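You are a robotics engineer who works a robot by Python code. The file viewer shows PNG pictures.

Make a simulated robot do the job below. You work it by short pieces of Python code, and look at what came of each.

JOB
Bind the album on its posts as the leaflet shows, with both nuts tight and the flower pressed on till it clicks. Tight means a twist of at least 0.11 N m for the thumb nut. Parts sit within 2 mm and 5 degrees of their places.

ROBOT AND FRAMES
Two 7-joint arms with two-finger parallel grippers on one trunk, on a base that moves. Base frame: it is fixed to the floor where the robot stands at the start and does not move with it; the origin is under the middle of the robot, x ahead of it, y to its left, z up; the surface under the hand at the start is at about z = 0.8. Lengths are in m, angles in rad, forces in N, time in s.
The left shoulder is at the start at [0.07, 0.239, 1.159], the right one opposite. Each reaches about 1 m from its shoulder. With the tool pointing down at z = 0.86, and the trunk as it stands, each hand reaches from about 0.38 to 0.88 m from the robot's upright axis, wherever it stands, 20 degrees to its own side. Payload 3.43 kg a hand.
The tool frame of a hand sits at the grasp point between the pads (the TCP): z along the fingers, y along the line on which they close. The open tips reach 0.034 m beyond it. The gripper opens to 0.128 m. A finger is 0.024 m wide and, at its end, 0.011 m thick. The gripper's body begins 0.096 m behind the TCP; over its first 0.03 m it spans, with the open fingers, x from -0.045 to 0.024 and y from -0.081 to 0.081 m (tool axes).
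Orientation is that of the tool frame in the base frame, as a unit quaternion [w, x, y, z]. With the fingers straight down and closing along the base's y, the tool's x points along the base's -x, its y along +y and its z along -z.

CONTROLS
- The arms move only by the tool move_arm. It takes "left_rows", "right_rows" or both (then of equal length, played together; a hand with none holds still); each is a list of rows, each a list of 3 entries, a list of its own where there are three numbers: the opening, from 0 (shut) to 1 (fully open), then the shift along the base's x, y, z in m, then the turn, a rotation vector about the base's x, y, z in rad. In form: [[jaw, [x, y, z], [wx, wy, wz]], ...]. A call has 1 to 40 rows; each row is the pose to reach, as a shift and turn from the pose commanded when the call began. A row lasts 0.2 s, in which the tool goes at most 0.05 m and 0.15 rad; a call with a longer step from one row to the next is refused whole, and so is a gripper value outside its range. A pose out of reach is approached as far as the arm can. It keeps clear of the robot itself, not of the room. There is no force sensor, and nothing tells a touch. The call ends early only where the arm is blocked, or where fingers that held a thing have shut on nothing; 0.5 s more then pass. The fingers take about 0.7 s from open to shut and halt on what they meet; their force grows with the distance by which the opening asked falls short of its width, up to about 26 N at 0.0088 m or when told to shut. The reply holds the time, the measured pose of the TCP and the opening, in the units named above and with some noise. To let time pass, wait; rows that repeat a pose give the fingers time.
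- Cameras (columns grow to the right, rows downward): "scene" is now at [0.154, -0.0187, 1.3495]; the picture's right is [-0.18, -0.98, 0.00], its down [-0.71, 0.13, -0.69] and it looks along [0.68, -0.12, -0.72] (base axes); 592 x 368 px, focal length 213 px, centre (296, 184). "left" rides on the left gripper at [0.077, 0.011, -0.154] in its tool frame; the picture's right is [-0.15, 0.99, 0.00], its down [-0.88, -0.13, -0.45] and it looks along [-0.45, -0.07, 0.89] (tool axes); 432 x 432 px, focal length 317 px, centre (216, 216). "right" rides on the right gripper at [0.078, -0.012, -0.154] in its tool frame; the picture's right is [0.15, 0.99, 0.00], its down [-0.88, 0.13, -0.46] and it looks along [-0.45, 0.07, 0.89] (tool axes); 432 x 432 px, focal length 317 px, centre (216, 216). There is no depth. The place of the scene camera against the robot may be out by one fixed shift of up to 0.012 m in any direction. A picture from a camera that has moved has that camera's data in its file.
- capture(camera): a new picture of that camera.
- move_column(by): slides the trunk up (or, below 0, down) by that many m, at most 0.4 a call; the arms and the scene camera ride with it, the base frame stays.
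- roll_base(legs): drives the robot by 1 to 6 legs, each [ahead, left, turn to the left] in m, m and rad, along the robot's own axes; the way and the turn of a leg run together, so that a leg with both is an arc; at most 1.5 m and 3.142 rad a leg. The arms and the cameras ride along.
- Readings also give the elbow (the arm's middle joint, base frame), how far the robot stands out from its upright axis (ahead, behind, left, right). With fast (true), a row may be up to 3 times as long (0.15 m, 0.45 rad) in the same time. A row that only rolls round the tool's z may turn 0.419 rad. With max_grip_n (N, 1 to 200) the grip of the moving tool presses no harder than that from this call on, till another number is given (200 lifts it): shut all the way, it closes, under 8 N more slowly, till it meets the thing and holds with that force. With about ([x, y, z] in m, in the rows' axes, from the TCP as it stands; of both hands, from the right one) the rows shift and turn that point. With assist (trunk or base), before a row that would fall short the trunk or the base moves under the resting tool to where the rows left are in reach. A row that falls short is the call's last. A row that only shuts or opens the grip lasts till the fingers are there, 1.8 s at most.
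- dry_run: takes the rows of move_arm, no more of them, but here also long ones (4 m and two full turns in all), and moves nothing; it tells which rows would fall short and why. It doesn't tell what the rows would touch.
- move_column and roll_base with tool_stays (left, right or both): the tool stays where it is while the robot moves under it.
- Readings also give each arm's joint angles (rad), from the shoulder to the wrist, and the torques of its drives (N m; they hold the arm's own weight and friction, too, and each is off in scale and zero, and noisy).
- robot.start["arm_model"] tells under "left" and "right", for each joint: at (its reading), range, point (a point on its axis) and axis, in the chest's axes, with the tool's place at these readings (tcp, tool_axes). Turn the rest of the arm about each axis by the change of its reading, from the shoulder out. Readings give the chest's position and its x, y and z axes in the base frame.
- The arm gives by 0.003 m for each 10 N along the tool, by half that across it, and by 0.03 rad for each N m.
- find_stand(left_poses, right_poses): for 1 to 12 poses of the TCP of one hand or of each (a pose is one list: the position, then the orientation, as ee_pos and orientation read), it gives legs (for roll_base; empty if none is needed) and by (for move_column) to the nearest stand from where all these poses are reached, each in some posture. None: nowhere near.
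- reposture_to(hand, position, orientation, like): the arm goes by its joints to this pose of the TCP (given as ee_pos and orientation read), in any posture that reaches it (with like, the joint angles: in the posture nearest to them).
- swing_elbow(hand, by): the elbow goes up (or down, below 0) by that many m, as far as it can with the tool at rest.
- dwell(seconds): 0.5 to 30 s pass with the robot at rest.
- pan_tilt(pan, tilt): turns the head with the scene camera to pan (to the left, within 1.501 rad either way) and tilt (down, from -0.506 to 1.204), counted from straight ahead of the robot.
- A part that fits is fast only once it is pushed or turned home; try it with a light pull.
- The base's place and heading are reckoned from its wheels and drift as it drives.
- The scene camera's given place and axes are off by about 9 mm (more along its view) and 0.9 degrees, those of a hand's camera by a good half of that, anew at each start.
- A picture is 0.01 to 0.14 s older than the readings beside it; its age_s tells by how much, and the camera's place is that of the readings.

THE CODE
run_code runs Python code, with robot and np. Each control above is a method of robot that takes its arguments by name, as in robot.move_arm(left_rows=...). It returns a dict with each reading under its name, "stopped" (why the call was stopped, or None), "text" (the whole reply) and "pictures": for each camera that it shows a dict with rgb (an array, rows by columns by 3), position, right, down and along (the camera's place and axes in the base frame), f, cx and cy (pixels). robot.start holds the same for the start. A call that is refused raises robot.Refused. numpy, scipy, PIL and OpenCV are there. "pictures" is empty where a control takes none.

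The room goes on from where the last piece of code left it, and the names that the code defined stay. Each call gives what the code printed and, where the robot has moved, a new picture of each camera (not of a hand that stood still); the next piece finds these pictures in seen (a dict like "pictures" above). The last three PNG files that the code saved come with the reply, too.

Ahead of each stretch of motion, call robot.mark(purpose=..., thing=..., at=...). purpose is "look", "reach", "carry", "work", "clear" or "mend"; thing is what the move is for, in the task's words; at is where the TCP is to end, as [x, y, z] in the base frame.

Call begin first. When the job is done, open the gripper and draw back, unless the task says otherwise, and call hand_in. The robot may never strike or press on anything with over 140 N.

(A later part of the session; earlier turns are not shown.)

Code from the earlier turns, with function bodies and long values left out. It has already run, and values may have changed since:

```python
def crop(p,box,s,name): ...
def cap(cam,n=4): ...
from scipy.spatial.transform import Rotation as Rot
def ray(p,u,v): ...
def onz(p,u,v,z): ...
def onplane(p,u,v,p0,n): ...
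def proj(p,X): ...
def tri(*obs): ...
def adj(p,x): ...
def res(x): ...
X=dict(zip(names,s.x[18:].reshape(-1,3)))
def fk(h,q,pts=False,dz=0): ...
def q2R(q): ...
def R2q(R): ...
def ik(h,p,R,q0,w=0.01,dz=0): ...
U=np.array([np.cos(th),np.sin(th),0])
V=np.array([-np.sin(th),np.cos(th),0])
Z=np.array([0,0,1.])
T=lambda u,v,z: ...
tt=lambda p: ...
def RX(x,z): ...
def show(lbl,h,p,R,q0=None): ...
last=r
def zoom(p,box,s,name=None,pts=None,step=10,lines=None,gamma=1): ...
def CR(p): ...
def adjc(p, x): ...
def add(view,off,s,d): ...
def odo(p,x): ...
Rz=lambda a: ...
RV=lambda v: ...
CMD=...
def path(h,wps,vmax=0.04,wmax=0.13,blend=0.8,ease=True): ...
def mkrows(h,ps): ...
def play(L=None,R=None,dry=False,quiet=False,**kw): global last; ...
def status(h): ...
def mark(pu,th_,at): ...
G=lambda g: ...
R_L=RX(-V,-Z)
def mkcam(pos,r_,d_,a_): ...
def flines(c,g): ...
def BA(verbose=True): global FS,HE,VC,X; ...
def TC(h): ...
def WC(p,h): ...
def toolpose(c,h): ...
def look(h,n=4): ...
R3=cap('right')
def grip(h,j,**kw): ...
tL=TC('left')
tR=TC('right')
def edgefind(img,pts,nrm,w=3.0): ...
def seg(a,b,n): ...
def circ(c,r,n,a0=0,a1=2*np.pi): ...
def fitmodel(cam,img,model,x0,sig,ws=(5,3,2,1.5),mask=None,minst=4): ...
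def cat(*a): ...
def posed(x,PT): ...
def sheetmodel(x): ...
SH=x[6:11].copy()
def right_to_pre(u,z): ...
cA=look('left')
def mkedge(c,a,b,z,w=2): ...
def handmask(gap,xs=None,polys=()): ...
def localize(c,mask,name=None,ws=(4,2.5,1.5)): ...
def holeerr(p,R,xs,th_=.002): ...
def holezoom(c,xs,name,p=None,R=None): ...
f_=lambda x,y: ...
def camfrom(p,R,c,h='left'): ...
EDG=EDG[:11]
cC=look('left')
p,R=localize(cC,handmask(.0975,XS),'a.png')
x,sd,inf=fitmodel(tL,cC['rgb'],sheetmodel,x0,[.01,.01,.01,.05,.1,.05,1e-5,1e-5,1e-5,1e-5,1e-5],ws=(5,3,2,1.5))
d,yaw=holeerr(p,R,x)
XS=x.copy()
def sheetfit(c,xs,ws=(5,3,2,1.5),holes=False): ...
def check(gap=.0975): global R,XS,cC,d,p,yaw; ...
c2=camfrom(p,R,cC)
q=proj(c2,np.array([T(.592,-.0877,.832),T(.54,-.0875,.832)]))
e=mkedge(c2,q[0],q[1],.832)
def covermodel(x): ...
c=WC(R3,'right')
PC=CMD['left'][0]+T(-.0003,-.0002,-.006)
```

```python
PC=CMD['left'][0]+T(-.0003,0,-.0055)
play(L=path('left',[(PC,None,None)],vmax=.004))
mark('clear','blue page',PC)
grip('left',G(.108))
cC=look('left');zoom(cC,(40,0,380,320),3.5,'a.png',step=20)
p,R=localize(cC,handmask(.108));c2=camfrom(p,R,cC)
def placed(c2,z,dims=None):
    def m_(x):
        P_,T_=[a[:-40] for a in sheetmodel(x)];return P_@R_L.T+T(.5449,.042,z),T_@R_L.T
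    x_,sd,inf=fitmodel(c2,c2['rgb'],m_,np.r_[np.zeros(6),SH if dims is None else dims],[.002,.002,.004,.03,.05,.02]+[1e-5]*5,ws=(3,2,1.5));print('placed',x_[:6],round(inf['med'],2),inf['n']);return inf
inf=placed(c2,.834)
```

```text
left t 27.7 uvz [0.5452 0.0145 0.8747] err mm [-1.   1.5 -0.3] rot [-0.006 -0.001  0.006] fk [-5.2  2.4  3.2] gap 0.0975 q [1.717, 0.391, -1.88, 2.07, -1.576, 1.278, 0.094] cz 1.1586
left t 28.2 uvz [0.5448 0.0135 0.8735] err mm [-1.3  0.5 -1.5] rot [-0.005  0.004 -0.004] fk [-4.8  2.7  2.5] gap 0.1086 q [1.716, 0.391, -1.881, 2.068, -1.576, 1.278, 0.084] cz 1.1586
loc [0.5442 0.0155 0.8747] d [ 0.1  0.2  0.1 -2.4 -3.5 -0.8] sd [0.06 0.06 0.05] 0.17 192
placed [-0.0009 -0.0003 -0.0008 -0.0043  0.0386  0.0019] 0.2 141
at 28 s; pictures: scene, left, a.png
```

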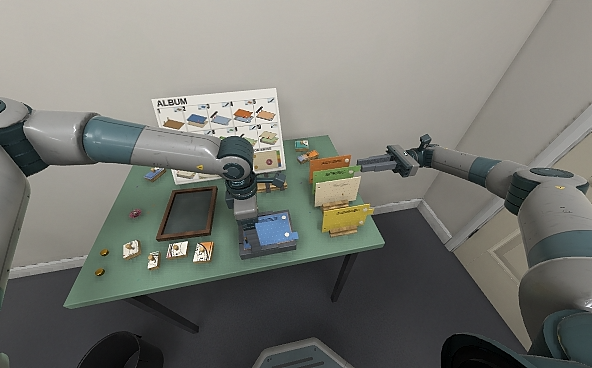

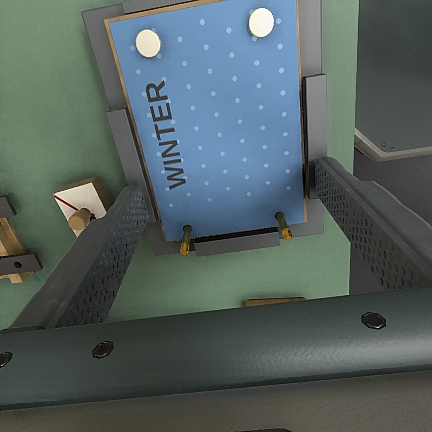

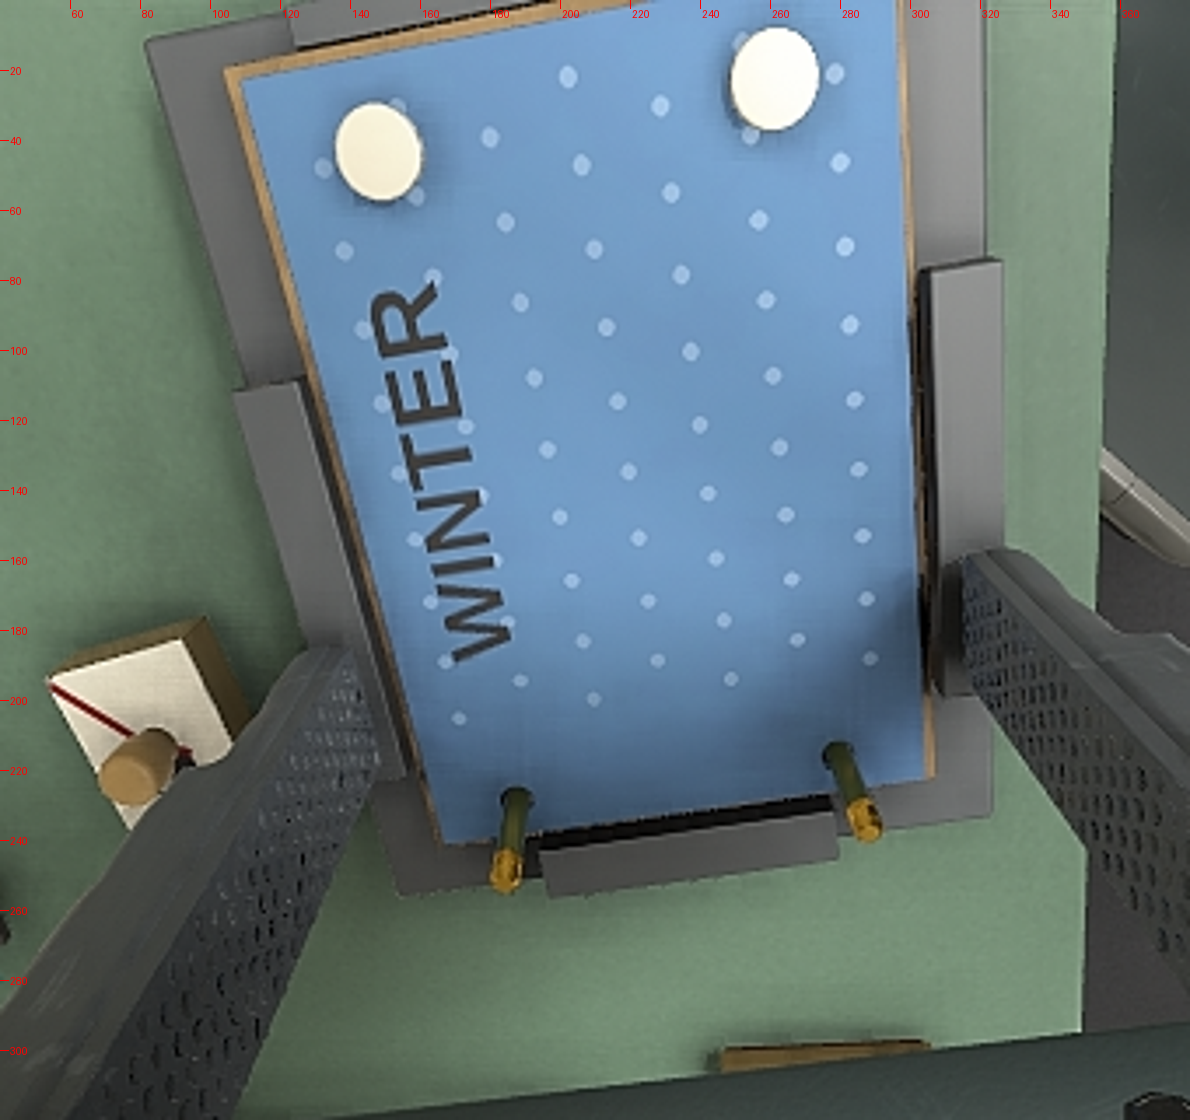

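```python
for q in[(241,80),(443,844),(925,777),(897,3),(223,67),(935,776)]: print(tt(onz(c2,*f_(*q),.834)))
print([tt(onz(c2,*f_(*q),.866)) for q in[(506,882),(868,830)]])
cD=c2
for a in[((150,42),(288,13),.8295),((149,55),(236,375),.8295),((235,396),(300,635),.839),((984,10),(986,250),.8295),((1003,270),(1004,540),.839),((552,898),(836,858),.839),((402,894),(484,883),.8295),((892,828),(988,815),.8295),((936,269),(998,261),.839),((237,390),(298,381),.839),((375,810),(396,888),.8295)]:
    try: e=mkedge(c2,f_(*a[0]),f_(*a[1]),a[2]);print(tt(e).ravel())
    except Exception as ex: print('skip',a)
zoom(cC,(160,200,320,265),8,'a.png')
cR=look('right');zoom(cR,(50,95,160,180),10,'b.png')
zoom(VC['L2'],(25,105,150,250),8,'c.png')
```

```text
[ 0.5928 -0.0857  0.834 ]
[0.5942 0.0502 0.834 ]
[0.4963 0.0507 0.834 ]
[ 0.4947 -0.079   0.834 ]
[ 0.5949 -0.0878  0.834 ]
[0.4943 0.0508 0.834 ]
[array([0.576 , 0.0414, 0.866 ]), array([0.5131, 0.0412, 0.866 ])]
[ 0.6061 -0.094   0.8295  0.5843 -0.0938  0.8295]
[ 0.6067 -0.0918  0.8295  0.6071 -0.0447  0.8295]
[ 0.6068 -0.0422  0.839   0.6074 -0.0001  0.839 ]
[ 0.4813 -0.0764  0.8295  0.4816 -0.0431  0.8295]
[ 0.4819 -0.0406  0.839   0.4816  0.0032  0.839 ]
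[0.5738 0.0639 0.839  0.5157 0.064  0.839 ]
[0.6071 0.064  0.8295 0.5891 0.0642 0.8295]
[0.5026 0.0648 0.8295 0.4829 0.065  0.8295]
[ 0.4917 -0.042   0.839   0.4821 -0.0419  0.839 ]
[ 0.6059 -0.0427  0.839   0.5955 -0.0427  0.839 ]
[0.6074 0.0425 0.8295 0.608  0.0618 0.8295]
at 28 s; pictures: a.png, b.png, c.png
```

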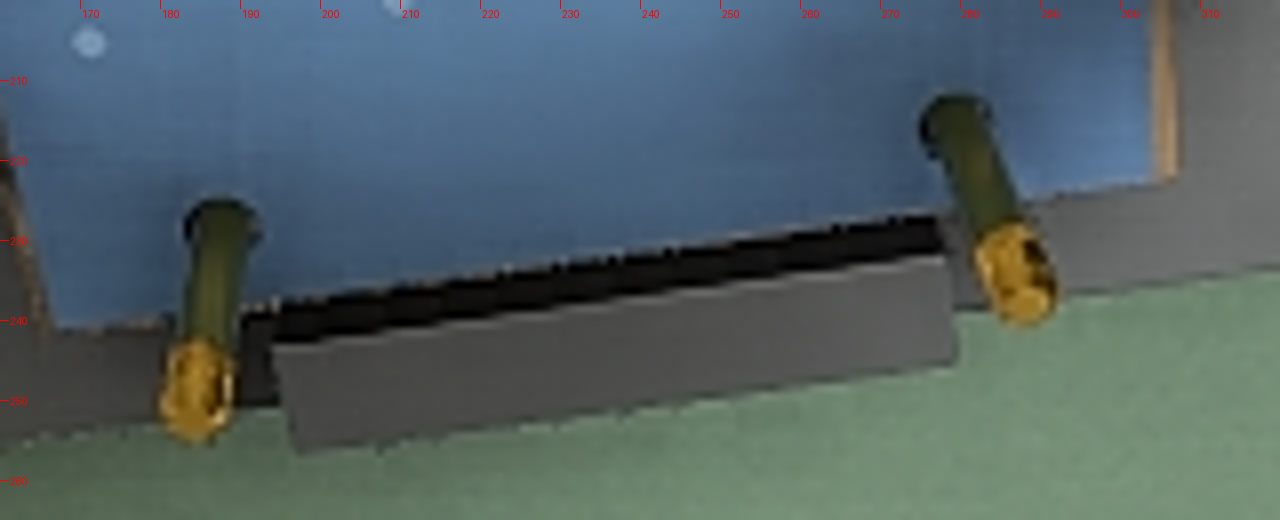

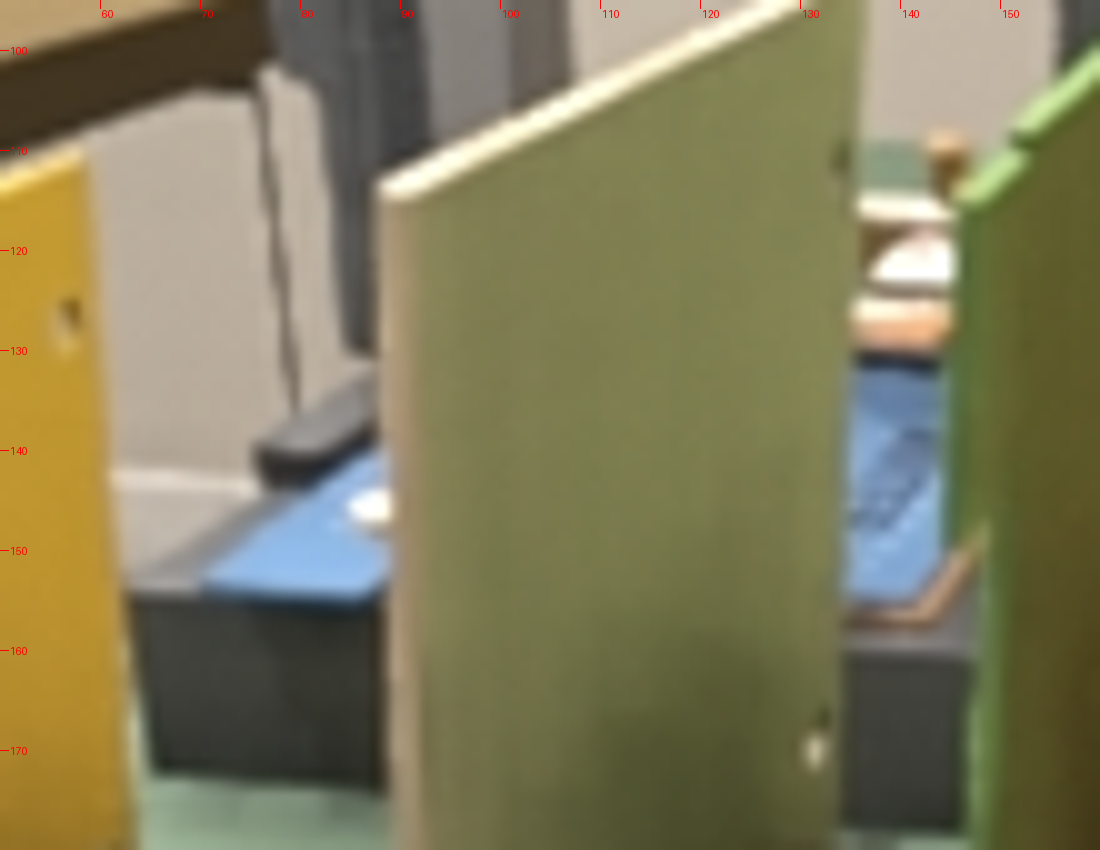

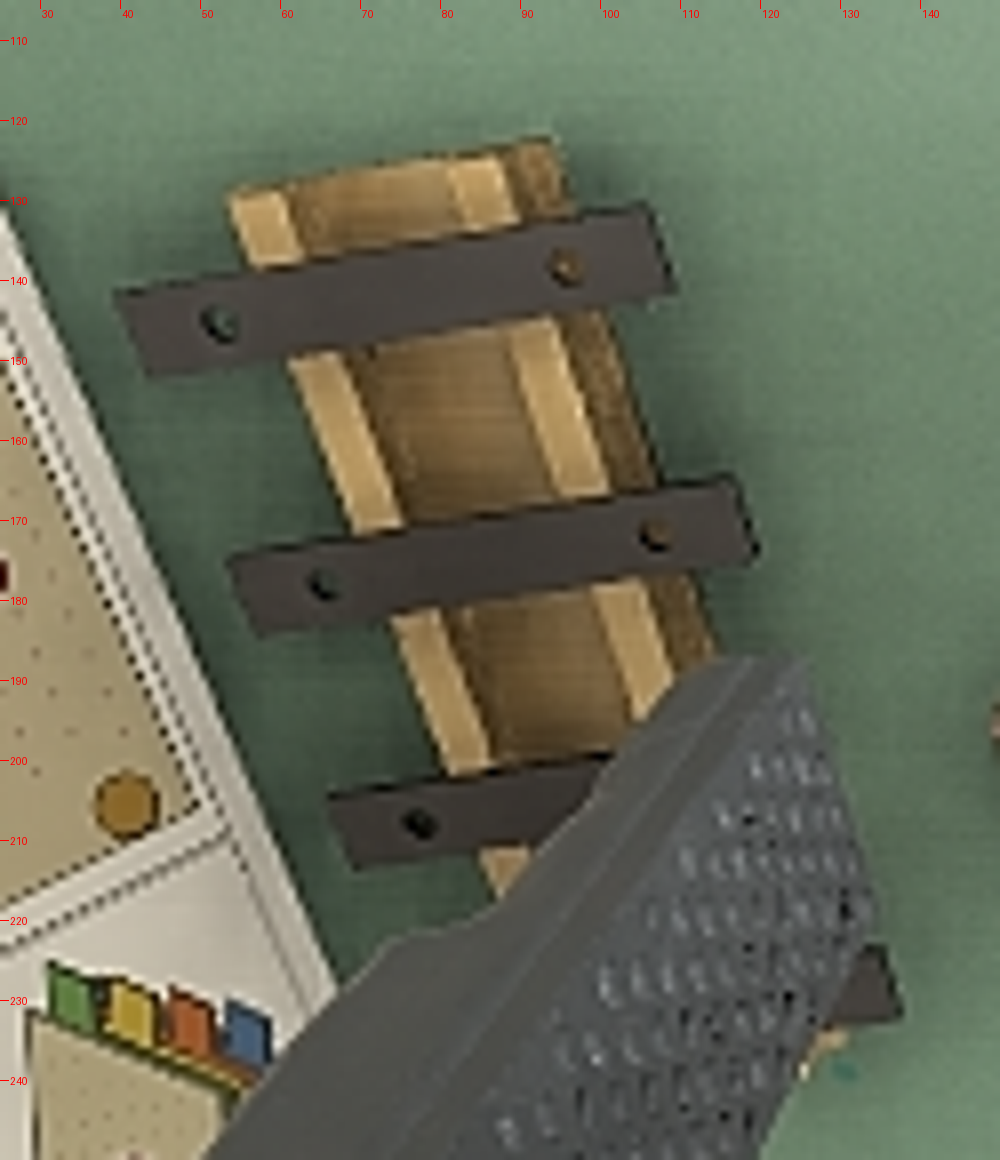

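```python
for a in[((150,42),(288,13),.8295),((149,55),(236,375),.8295),((235,396),(300,635),.839),((936,269),(998,261),.839),((237,390),(298,381),.839),((375,810),(396,888),.8295)]:
    EDG.append(mkedge(cD,f_(*a[0]),f_(*a[1]),a[2]))
POST=np.array([T(.5765,.0416,.866),T(.5130,.0418,.866)])
def to_spacer(v):
    p0=CMD['left'][0];u0,v0,z0=tt(p0);PH=T(.7565,v,.866)
    mark('reach','spacer strip',T(.7565,v,.843))
    play(L=path('left',[(T(u0,v0,.918),R_L,G(.110)),(T(.72,v,.918),None,None),(PH,None,None)],vmax=.03))
def spmodel(x):
    W,b,_,hs,hr=x[6:11]
    return posed(x,cat(seg([-b/2+.001,-W/2,0],[b/2-.001,-W/2,0],12),seg([-b/2+.001,W/2,0],[b/2-.001,W/2,0],12),seg([-b/2,-W/2+.002,0],[-b/2,W/2-.002,0],50),seg([b/2,-W/2+.002,x[8]],[b/2,W/2-.002,x[8]],50),circ([0,hs/2,0],hr,20),circ([0,-hs/2,0],hr,20)))
to_spacer(.061)
cC=look('left');p,R=toolpose(cC,'left');x0=np.r_[(T(.755,.061,.816)-p)@R,0,0,0,.0975,.016,.003,.0639,.0033];print(x0)
zoom(cC,(120,130,340,230),6,'a.png',pts=proj(tL,spmodel(x0)[0][::4]),gamma=.7)
```

```text
left t 31.1 uvz [0.7555 0.0624 0.8644] err mm [-1.   1.4 -1.6] rot [-0.001  0.006  0.   ] fk [-4.7  4.   0.3] gap 0.1086 q [1.637, 0.346, -1.852, 1.356, -1.449, 1.33, -0.578] cz 1.1594
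[ 0.0025 -0.0002  0.0481  0.      0.      0.      0.0975  0.016   0.003   0.0639  0.0033]
at 31 s; pictures: scene, left, a.png
```

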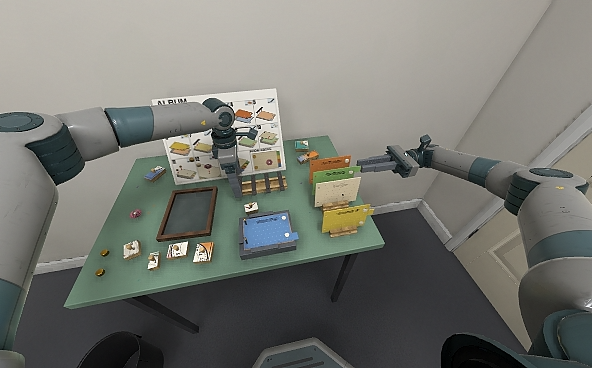

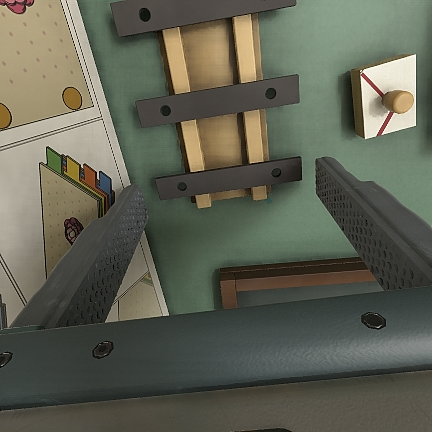

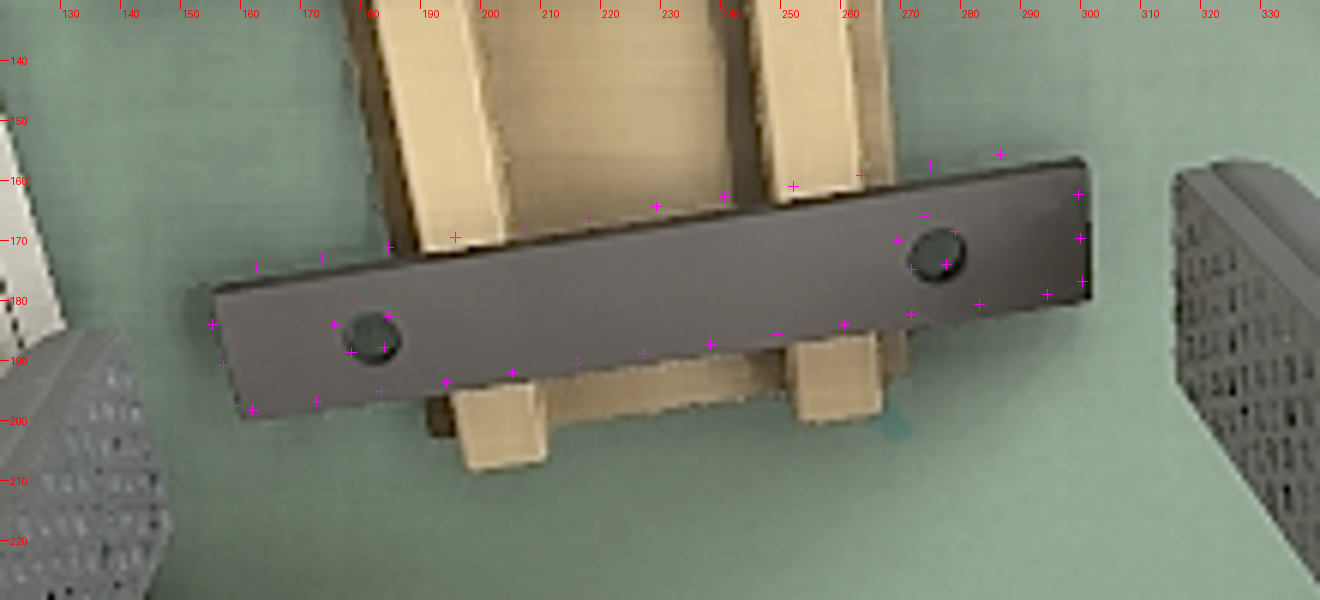

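```python
x0[0]=.001;x0[1]=.0008;x0[7]=.0145
x,sd,inf=fitmodel(tL,cC['rgb'],spmodel,x0,[.003,.003,.003,.01,.005,.03,1e-5,.002,.001,.001,.0005],ws=(3,2,1.5),minst=2.5)
print(x,sd,inf['med'],inf['n']);print('world',tt(p+R@x[:3]))
zoom(cC,(120,130,340,230),6,'a.png',pts=inf['e'],gamma=.7)
zoom(cC,(0,0,160,290),4).rotate(-90,expand=True).save('b.png')
```

```text
[0.0014 0.0008 0.047  0.002  0.0001 0.0032 0.0975 0.0159 0.0032 0.0639 0.0032] [0.0001 0.0001 0.0002 0.0065 0.005  0.0025 0.     0.0001 0.0003 0.0001 0.    ] 0.10218590457820455 149
world [0.754  0.0621 0.8171]
at 31 s; pictures: a.png, b.png
```

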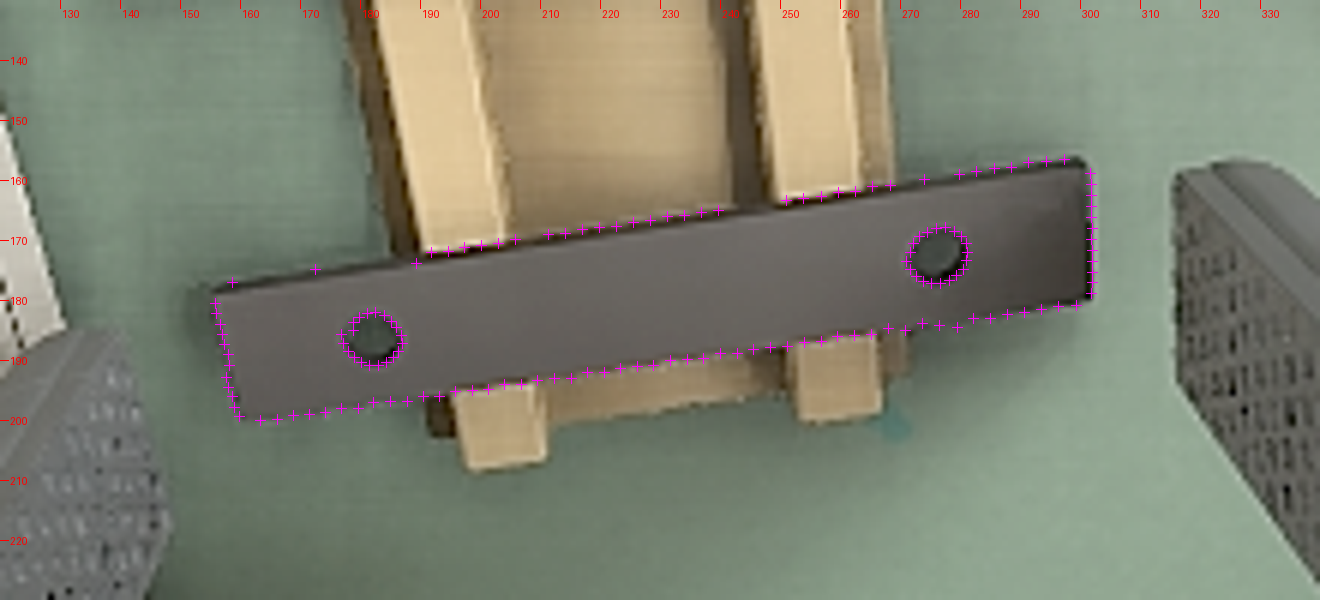

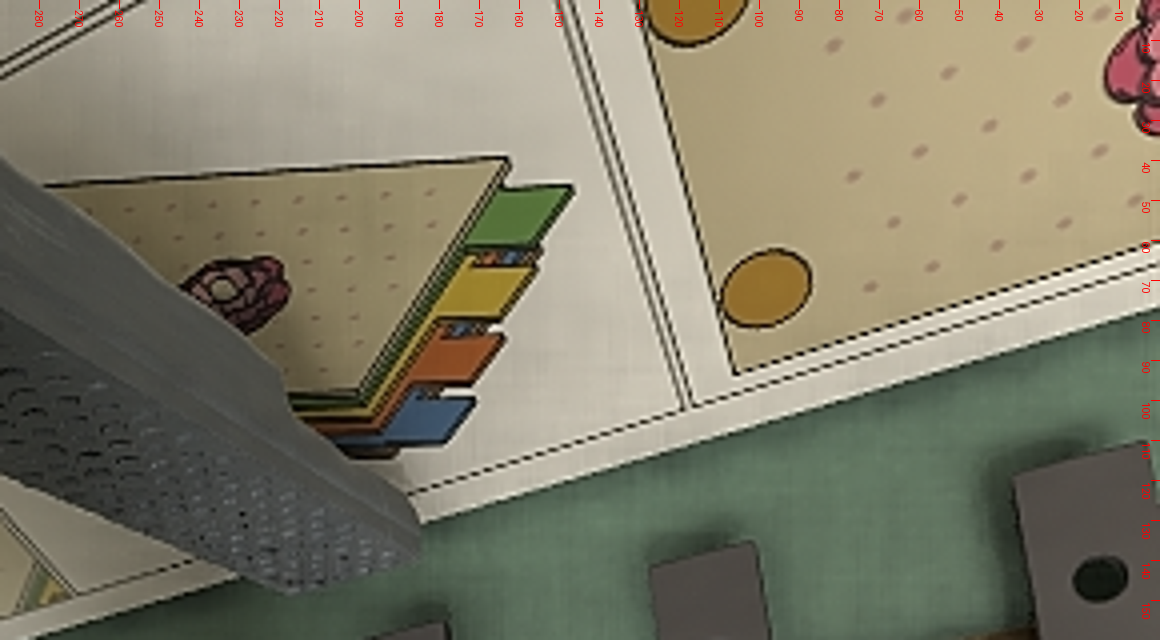

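```python
SP=np.array([.0975,.016,.0035,.0639,.0033])
def spfit(c,xs,ws=(4,2.5,1.5),holes=True):
    x,sd,inf=fitmodel(tL,c['rgb'],(spmodel if holes else lambda x:tuple(a[:-40] for a in spmodel(x))),np.r_[xs[:6],SP],[.003,.002,.002,.01,.01,.03]+[1e-5]*5,ws=ws,minst=2.5)
    print('spacer',x[:6],'sd',sd[:3],round(inf['med'],2),inf['n']);return x,inf
def take_spacer(x,R):
    global XS
    PG=CMD['left'][0]+R@(x[:3]-[0,0,.0265])
    mark('reach','spacer strip',PG)
    play(L=path('left',[(PG,Rz(-x[5])@CMD['left'][1],None)],vmax=.012))
    grip('left',0.0,max_grip_n=15)
    c=look('left');XS,inf=spfit(c,np.array([0,0,.0265,0,0,0]));zoom(c,(120,130,340,230),6,'a.png',pts=inf['e'],gamma=.7)
    assert .094<last['left_finger_gap']<.1
def carry_spacer():
    u0,v0,z0=tt(CMD['left'][0]);v1=.0417+XS[0]-.0007;z1=.866+.003+XS[2]+.004
    PB=T(.5448+.0018+XS[1],v1,z1)
    mark('carry','spacer strip',PB)
    play(L=path('left',[(T(u0-.005,v0,.895),R_L,None),(T(.66,v1,.925),None,None),(PB+Z*.02+U*.005,None,None),(PB,None,None)],vmax=.025))
def spcheck():
    global XS,p,R,d,yaw,cC
    cC=look('left');XS,inf=spfit(cC,XS,holes=False,ws=(3,2,1.5));p,R=localize(cC,handmask(.0975,polys=[spmodel(XS)[0]]));d,yaw=holeerr(p,R,XS,.0035)
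    zoom(cC,(120,130,340,240),6,'b.png',pts=np.r_[proj(tL,(POST-p)@R),proj(tL,(POST-Z*.02-p)@R),inf['uv'][::5]],gamma=.7);print('tq',last['left_joint torques'],tt(Rot.from_matrix(R@R_L.T).as_rotvec()))
take_spacer(x,R);carry_spacer();spcheck()
```

```text
left t 32.4 uvz [0.7544 0.0592 0.845 ] err mm [-1.2 -0.4 -0.5] rot [0.001 0.004 0.003] fk [-5.5  2.8  1.7] gap 0.1086 q [1.611, 0.339, -1.861, 1.353, -1.47, 1.307, -0.571] cz 1.1593
left t 33.7 uvz [0.7543 0.059  0.8451] err mm [-1.3 -0.6 -0.4] rot [0.    0.    0.002] fk [-5.2  2.3  2.8] gap 0.0975 q [1.613, 0.339, -1.861, 1.356, -1.473, 1.306, -0.567] cz 1.1594
spacer [-0.0011 -0.      0.0276  0.0122  0.0151  0.0062] sd [0.0001 0.0001 0.0001] 0.16 154
left t 36.8 uvz [0.546  0.0411 0.8999] err mm [-0.6  1.2 -0.7] rot [0.003 0.003 0.   ] fk [-4.6  2.6  3.2] gap 0.0975 q [1.763, 0.459, -1.864, 2.105, -1.527, 1.306, 0.049] cz 1.1589
spacer [-0.0011 -0.      0.0274  0.0132  0.0298  0.0075] sd [0.0001 0.0001 0.0001] 0.1 123
loc [0.5452 0.042  0.9012] d [-0.5  0.3 -0.7 -0.3 -3.5  0.7] sd [0.07 0.06 0.05] 0.19 193
post-hole mm [[-0.72, -1.33, -6.51], [-0.33, -1.56, -5.58]] yaw 0.0036
tq [20.61, -1.66, 7.09, 1.87, -0.01, 0.26, -0.21] [ 0.0021 -0.0012  0.0006]
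at 37 s; pictures: scene, left, a.png, b.png
```

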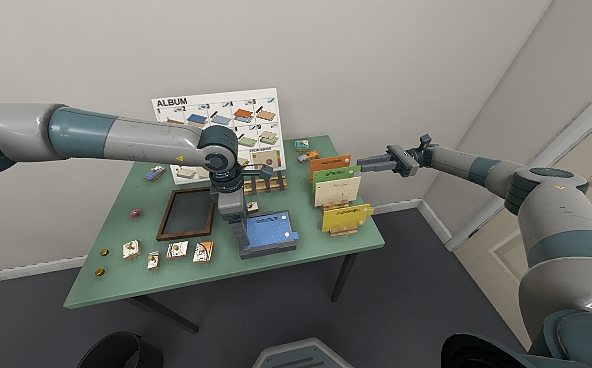

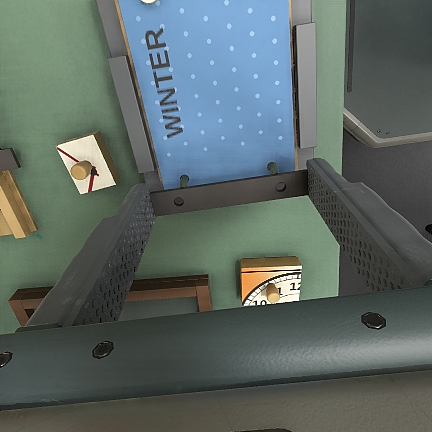

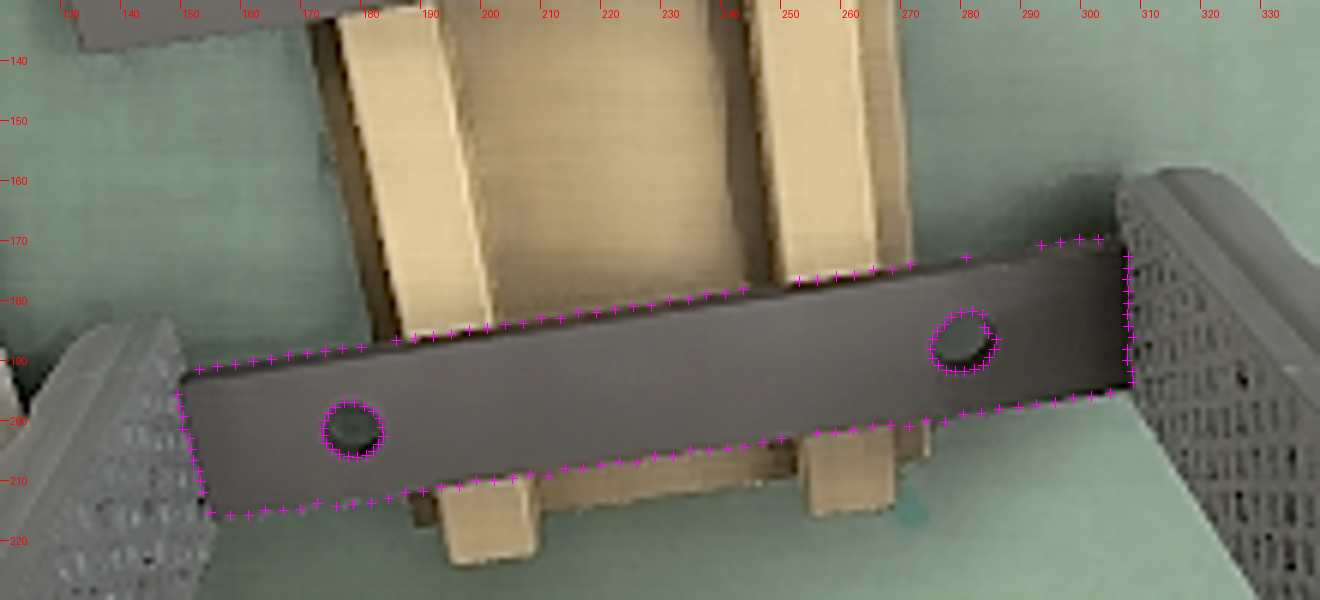

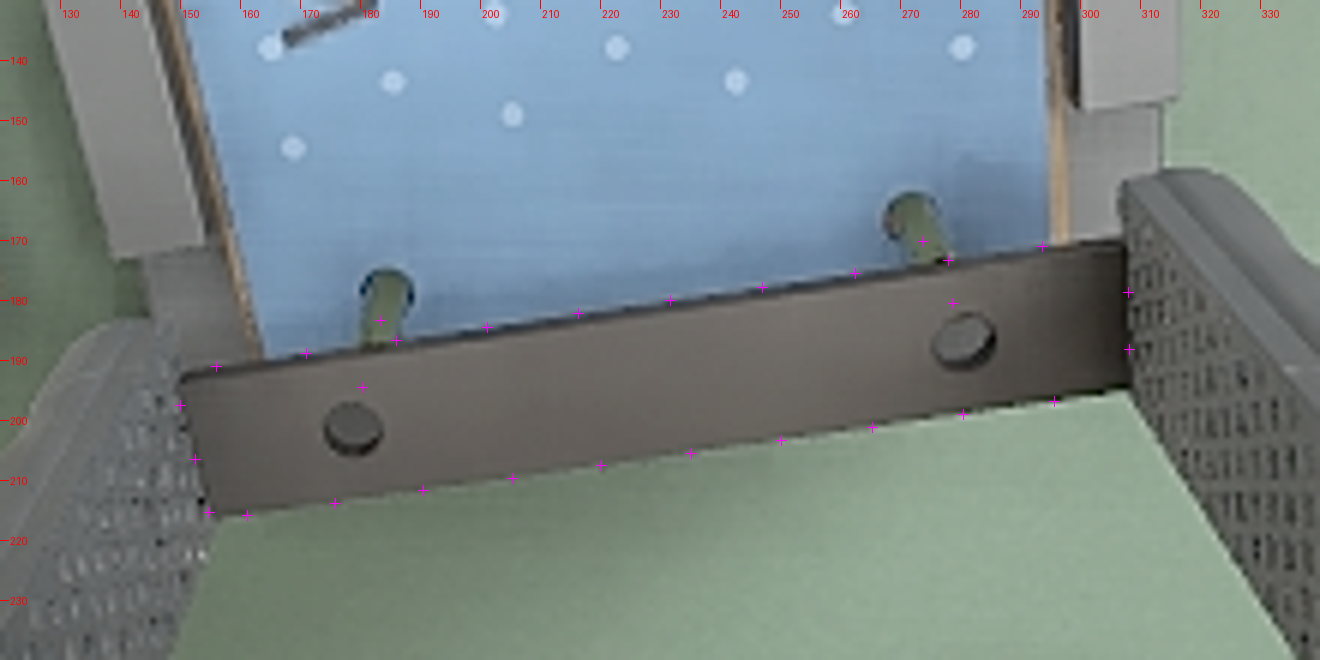

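```python
def nudge(du,dv,dz,dyaw=0,vmax=.004):
    p0=CMD['left'][0];PC=p0+T(du,dv,dz)
    wp=[(PC,Rz(dyaw)@CMD['left'][1],None)]
    if dz<-.005: wp=[(p0+T(du,dv,-.001),wp[0][1],None)]+wp
    play(L=path('left',wp,vmax=vmax,blend=0))
nudge(d[0],d[1],-.003);spcheck()
```

```text
left t 37.7 uvz [0.5444 0.0396 0.8959] err mm [-1.7  1.2 -1.7] rot [0.003 0.003 0.   ] fk [-4.7  2.9  2. ] gap 0.0975 q [1.756, 0.454, -1.868, 2.103, -1.534, 1.304, 0.054] cz 1.1589
spacer [-0.0011 -0.0001  0.0274  0.0107  0.0349  0.0069] sd [0.0001 0.0001 0.0001] 0.1 120
loc [0.5448 0.0402 0.8976] d [-1.4  0.6  1.2 -0.5 -4.1 -0. ] sd [0.07 0.05 0.05] 0.19 194
post-hole mm [[-0.33, 0.46, -2.83], [0.07, 0.26, -2.07]] yaw 0.0031
tq [21.04, -2.88, 7.36, 1.1, -0.1, 0.28, -0.2] [ 0.0014 -0.0011  0.0005]
at 38 s; pictures: scene, left, b.png
```

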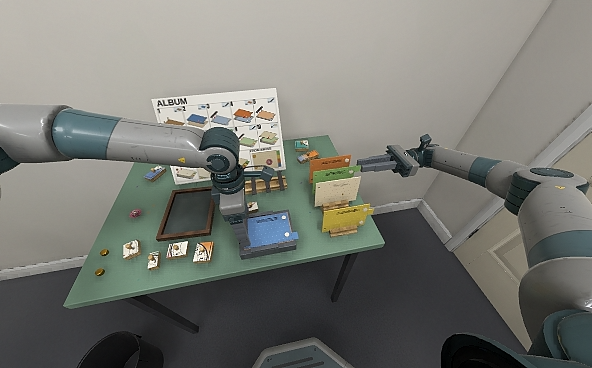

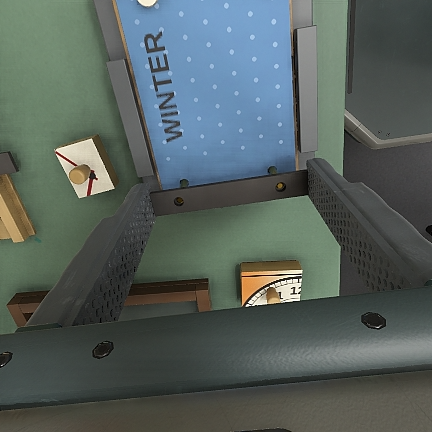

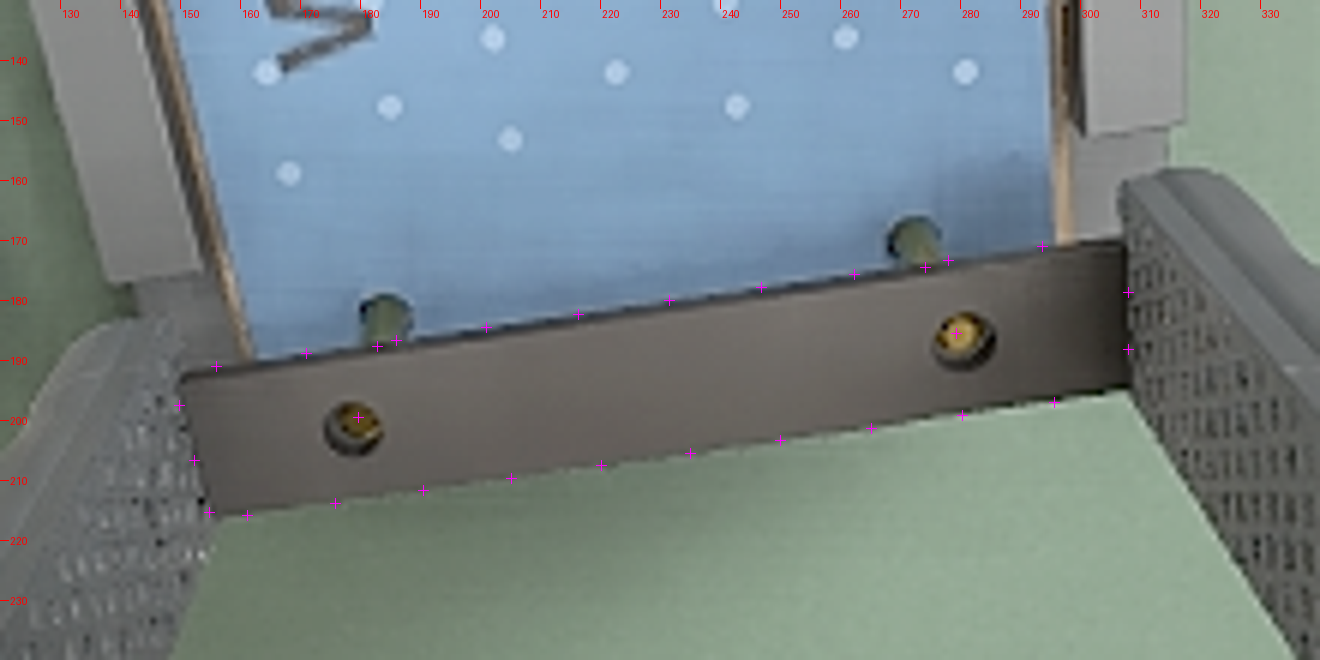

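```python
mark('carry','spacer strip',CMD['left'][0]-Z*.023)
nudge(0,0,-.008);spcheck()
```

```text
left t 38.8 uvz [0.5457 0.0389 0.8881] err mm [-0.4  0.4 -1.5] rot [0.003 0.003 0.   ] fk [-4.4  2.2  3. ] gap 0.0975 q [1.744, 0.452, -1.874, 2.101, -1.55, 1.297, 0.058] cz 1.1589
spacer [-0.0012 -0.      0.0274  0.0106  0.0375  0.0068] sd [0.0001 0.0001 0.0001] 0.12 113
loc [0.5449 0.0399 0.89  ] d [-1.1  0.8  0.2 -1.1 -5.1  1.7] sd [0.06 0.05 0.04] 0.12 221
post-hole mm [[-0.48, 0.83, 4.76], [-0.08, 0.63, 5.51]] yaw 0.0032
tq [21.24, -2.33, 7.2, 1.19, -0.01, 0.27, -0.22] [ 0.0009 -0.0011  0.0003]
at 39 s; pictures: scene, left, b.png
```

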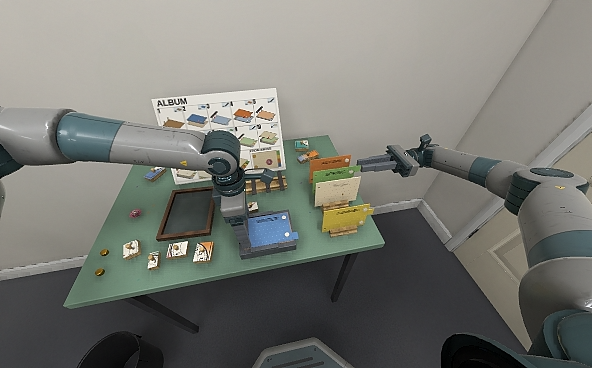

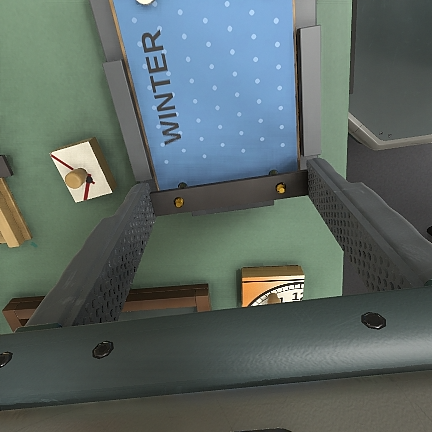

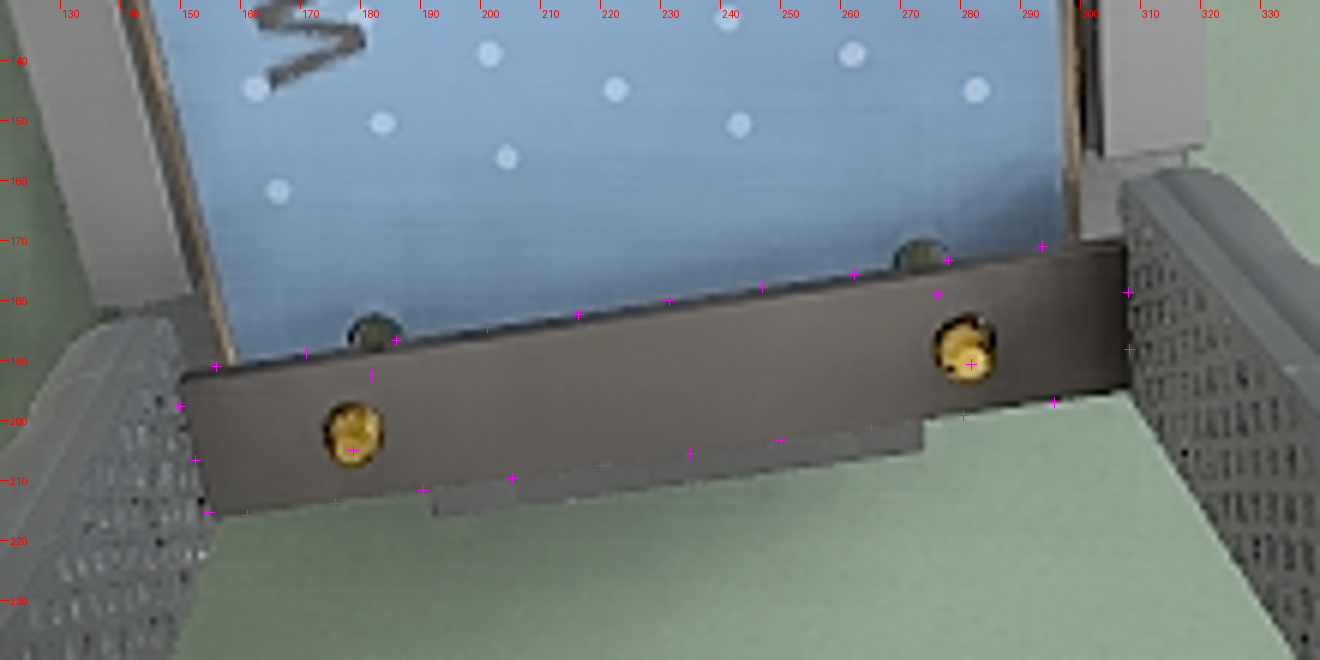

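```python
PC=CMD['left'][0]+T(-.0002,.0004,-.0152)
play(L=path('left',[(PC,None,None)],vmax=.006))
mark('clear','spacer strip',PC);grip('left',G(.110))
cC=look('left');p,R=localize(cC,handmask(.110));c2=camfrom(p,R,cC)
def spplaced(z):
    x,inf=spfit(cC,np.r_[(T(.5448,.0417,z)-p)@R,0,0,0],holes=False,ws=(2.5,1.5));print('spacer at',tt(p+R@x[:3]));zoom(cC,(120,130,340,240),6,'b.png',pts=inf['uv'][::5],gamma=.7)
spplaced(.838)
cR=look('right');pr_,Rr_=toolpose(cR,'right');print(tt(pr_))
zoom(cR,(160,70,270,230),6,'a.png',pts=[proj(cR,X[n]) for n in['oTL','oTR','oBR']],lines=[proj(tR,np.array([[.049,0,.207],[.049,0,.071],[-.049,0,.071]]))])
for n in['oTL','oTR','oBR']: print((X[n]-pr_)@Rr_)
```

```text
left t 40.2 uvz [0.5448 0.0389 0.8724] err mm [-1.1  0.1 -2. ] rot [0.001 0.002 0.   ] fk [-4.9  2.2  2.1] gap 0.0975 q [1.716, 0.45, -1.888, 2.1, -1.587, 1.286, 0.066] cz 1.1589
left t 40.8 uvz [0.545  0.0391 0.8724] err mm [-0.9  0.3 -2. ] rot [0.001 0.004 0.   ] fk [-5.8  2.3  2.1] gap 0.1097 q [1.716, 0.45, -1.888, 2.1, -1.583, 1.286, 0.063] cz 1.1589
loc [0.5443 0.0409 0.8739] d [ 0.6  1.  -0.3 -0.9 -2.6  1.4] sd [0.05 0.04 0.04] 0.2 229
spacer [-0.0017  0.0002  0.036  -0.0019  0.0084  0.0032] sd [0.0001 0.0001 0.0002] 0.12 117
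spacer at [0.544  0.0427 0.8379]
[ 0.6879 -0.3884  0.8969]
[0.0505 0.001  0.2077]
[0.0502 0.0016 0.0724]
[-0.0473  0.0015  0.0721]
at 41 s; pictures: scene, left, b.png, a.png
```

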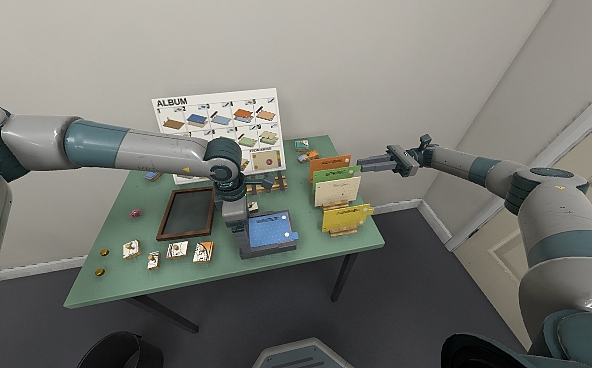

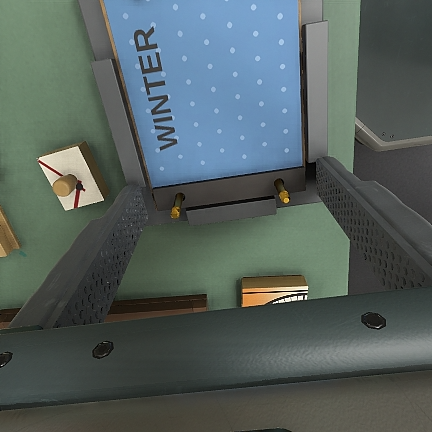

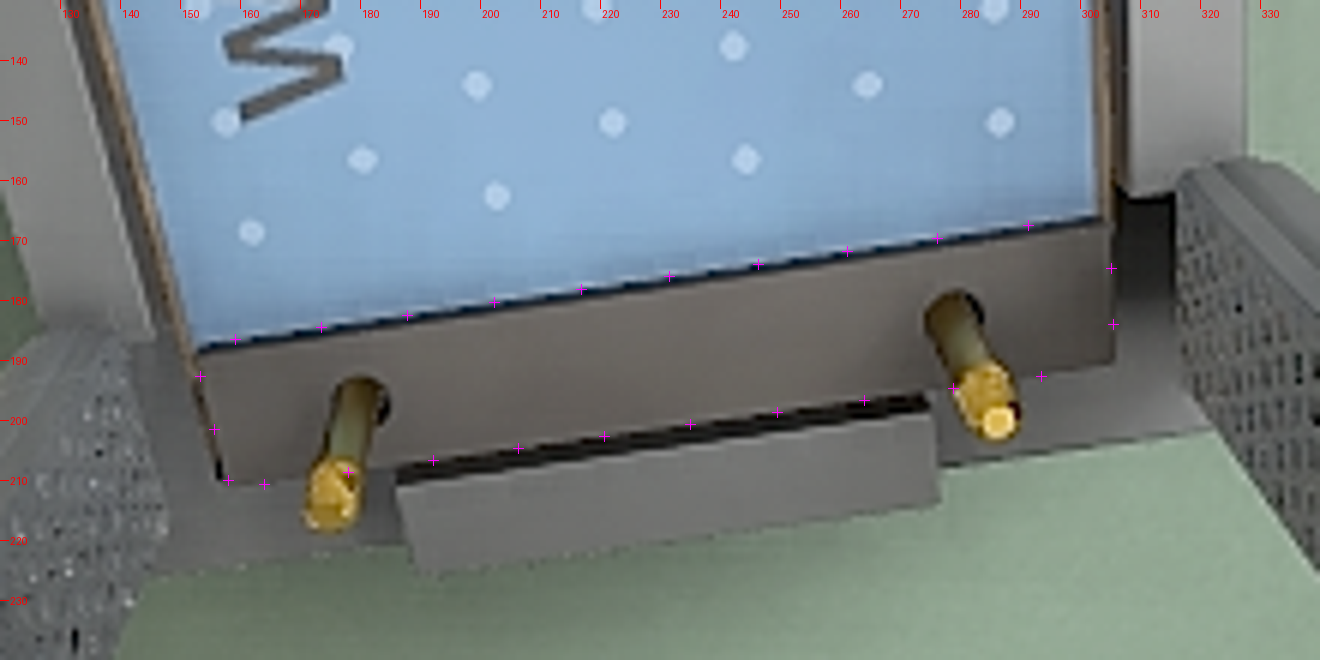

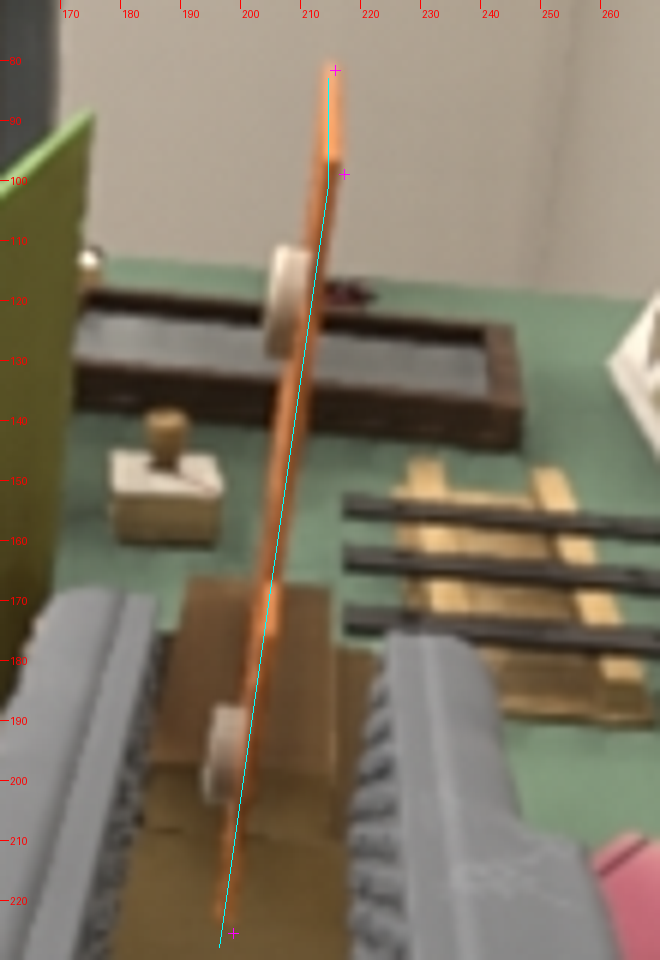

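```python
P_wait=T(.5455,-.067,1.10)
def slide_on(name,dt):
    global cR,pr_,Rr_
    pg=CMD['right'][0]+CMD['right'][1]@np.array(dt)
    mark('reach',name,pg)
    p0=CMD['left'][0]
    play(path('left',[(p0+Z*.05,R_L,None),(P_wait,None,G(.122))],vmax=.04),path('right',[(pg-V*.04,None,None),(pg,None,G(.016))],vmax=.013))
    cR=look('right');pr_,Rr_=toolpose(cR,'right');print(tt(pr_))
    zoom(cR,(150,60,280,300),5,'a.png',lines=[proj(tR,np.array([[.049,0,.1406],[.049,0,.005],[-.049,0,.005]]))])
slide_on('orange page',[.0025,-.0003,.0665])
```

```text
left t 43.2 uvz [ 0.5453 -0.0663  1.0987] err mm [-0.2  0.7 -1.3] rot [0.004 0.002 0.003] fk [-6.   4.   1.3] gap 0.1226 q [2.026, 0.23, -1.627, 1.834, -1.129, 1.511, 0.012] cz 1.1592
right t 43.2 uvz [ 0.6882 -0.3176  0.8997] err mm [-1.3  0.9  0.2] rot [-0.001  0.006  0.002] fk [-4.5  2.1  5.8] gap 0.0158 q [1.131, 0.942, -1.548, 1.18, -0.019, 1.339, -1.916] cz 1.1592
[ 0.6882 -0.3194  0.8994]
at 43 s; pictures: scene, right, left, a.png
```

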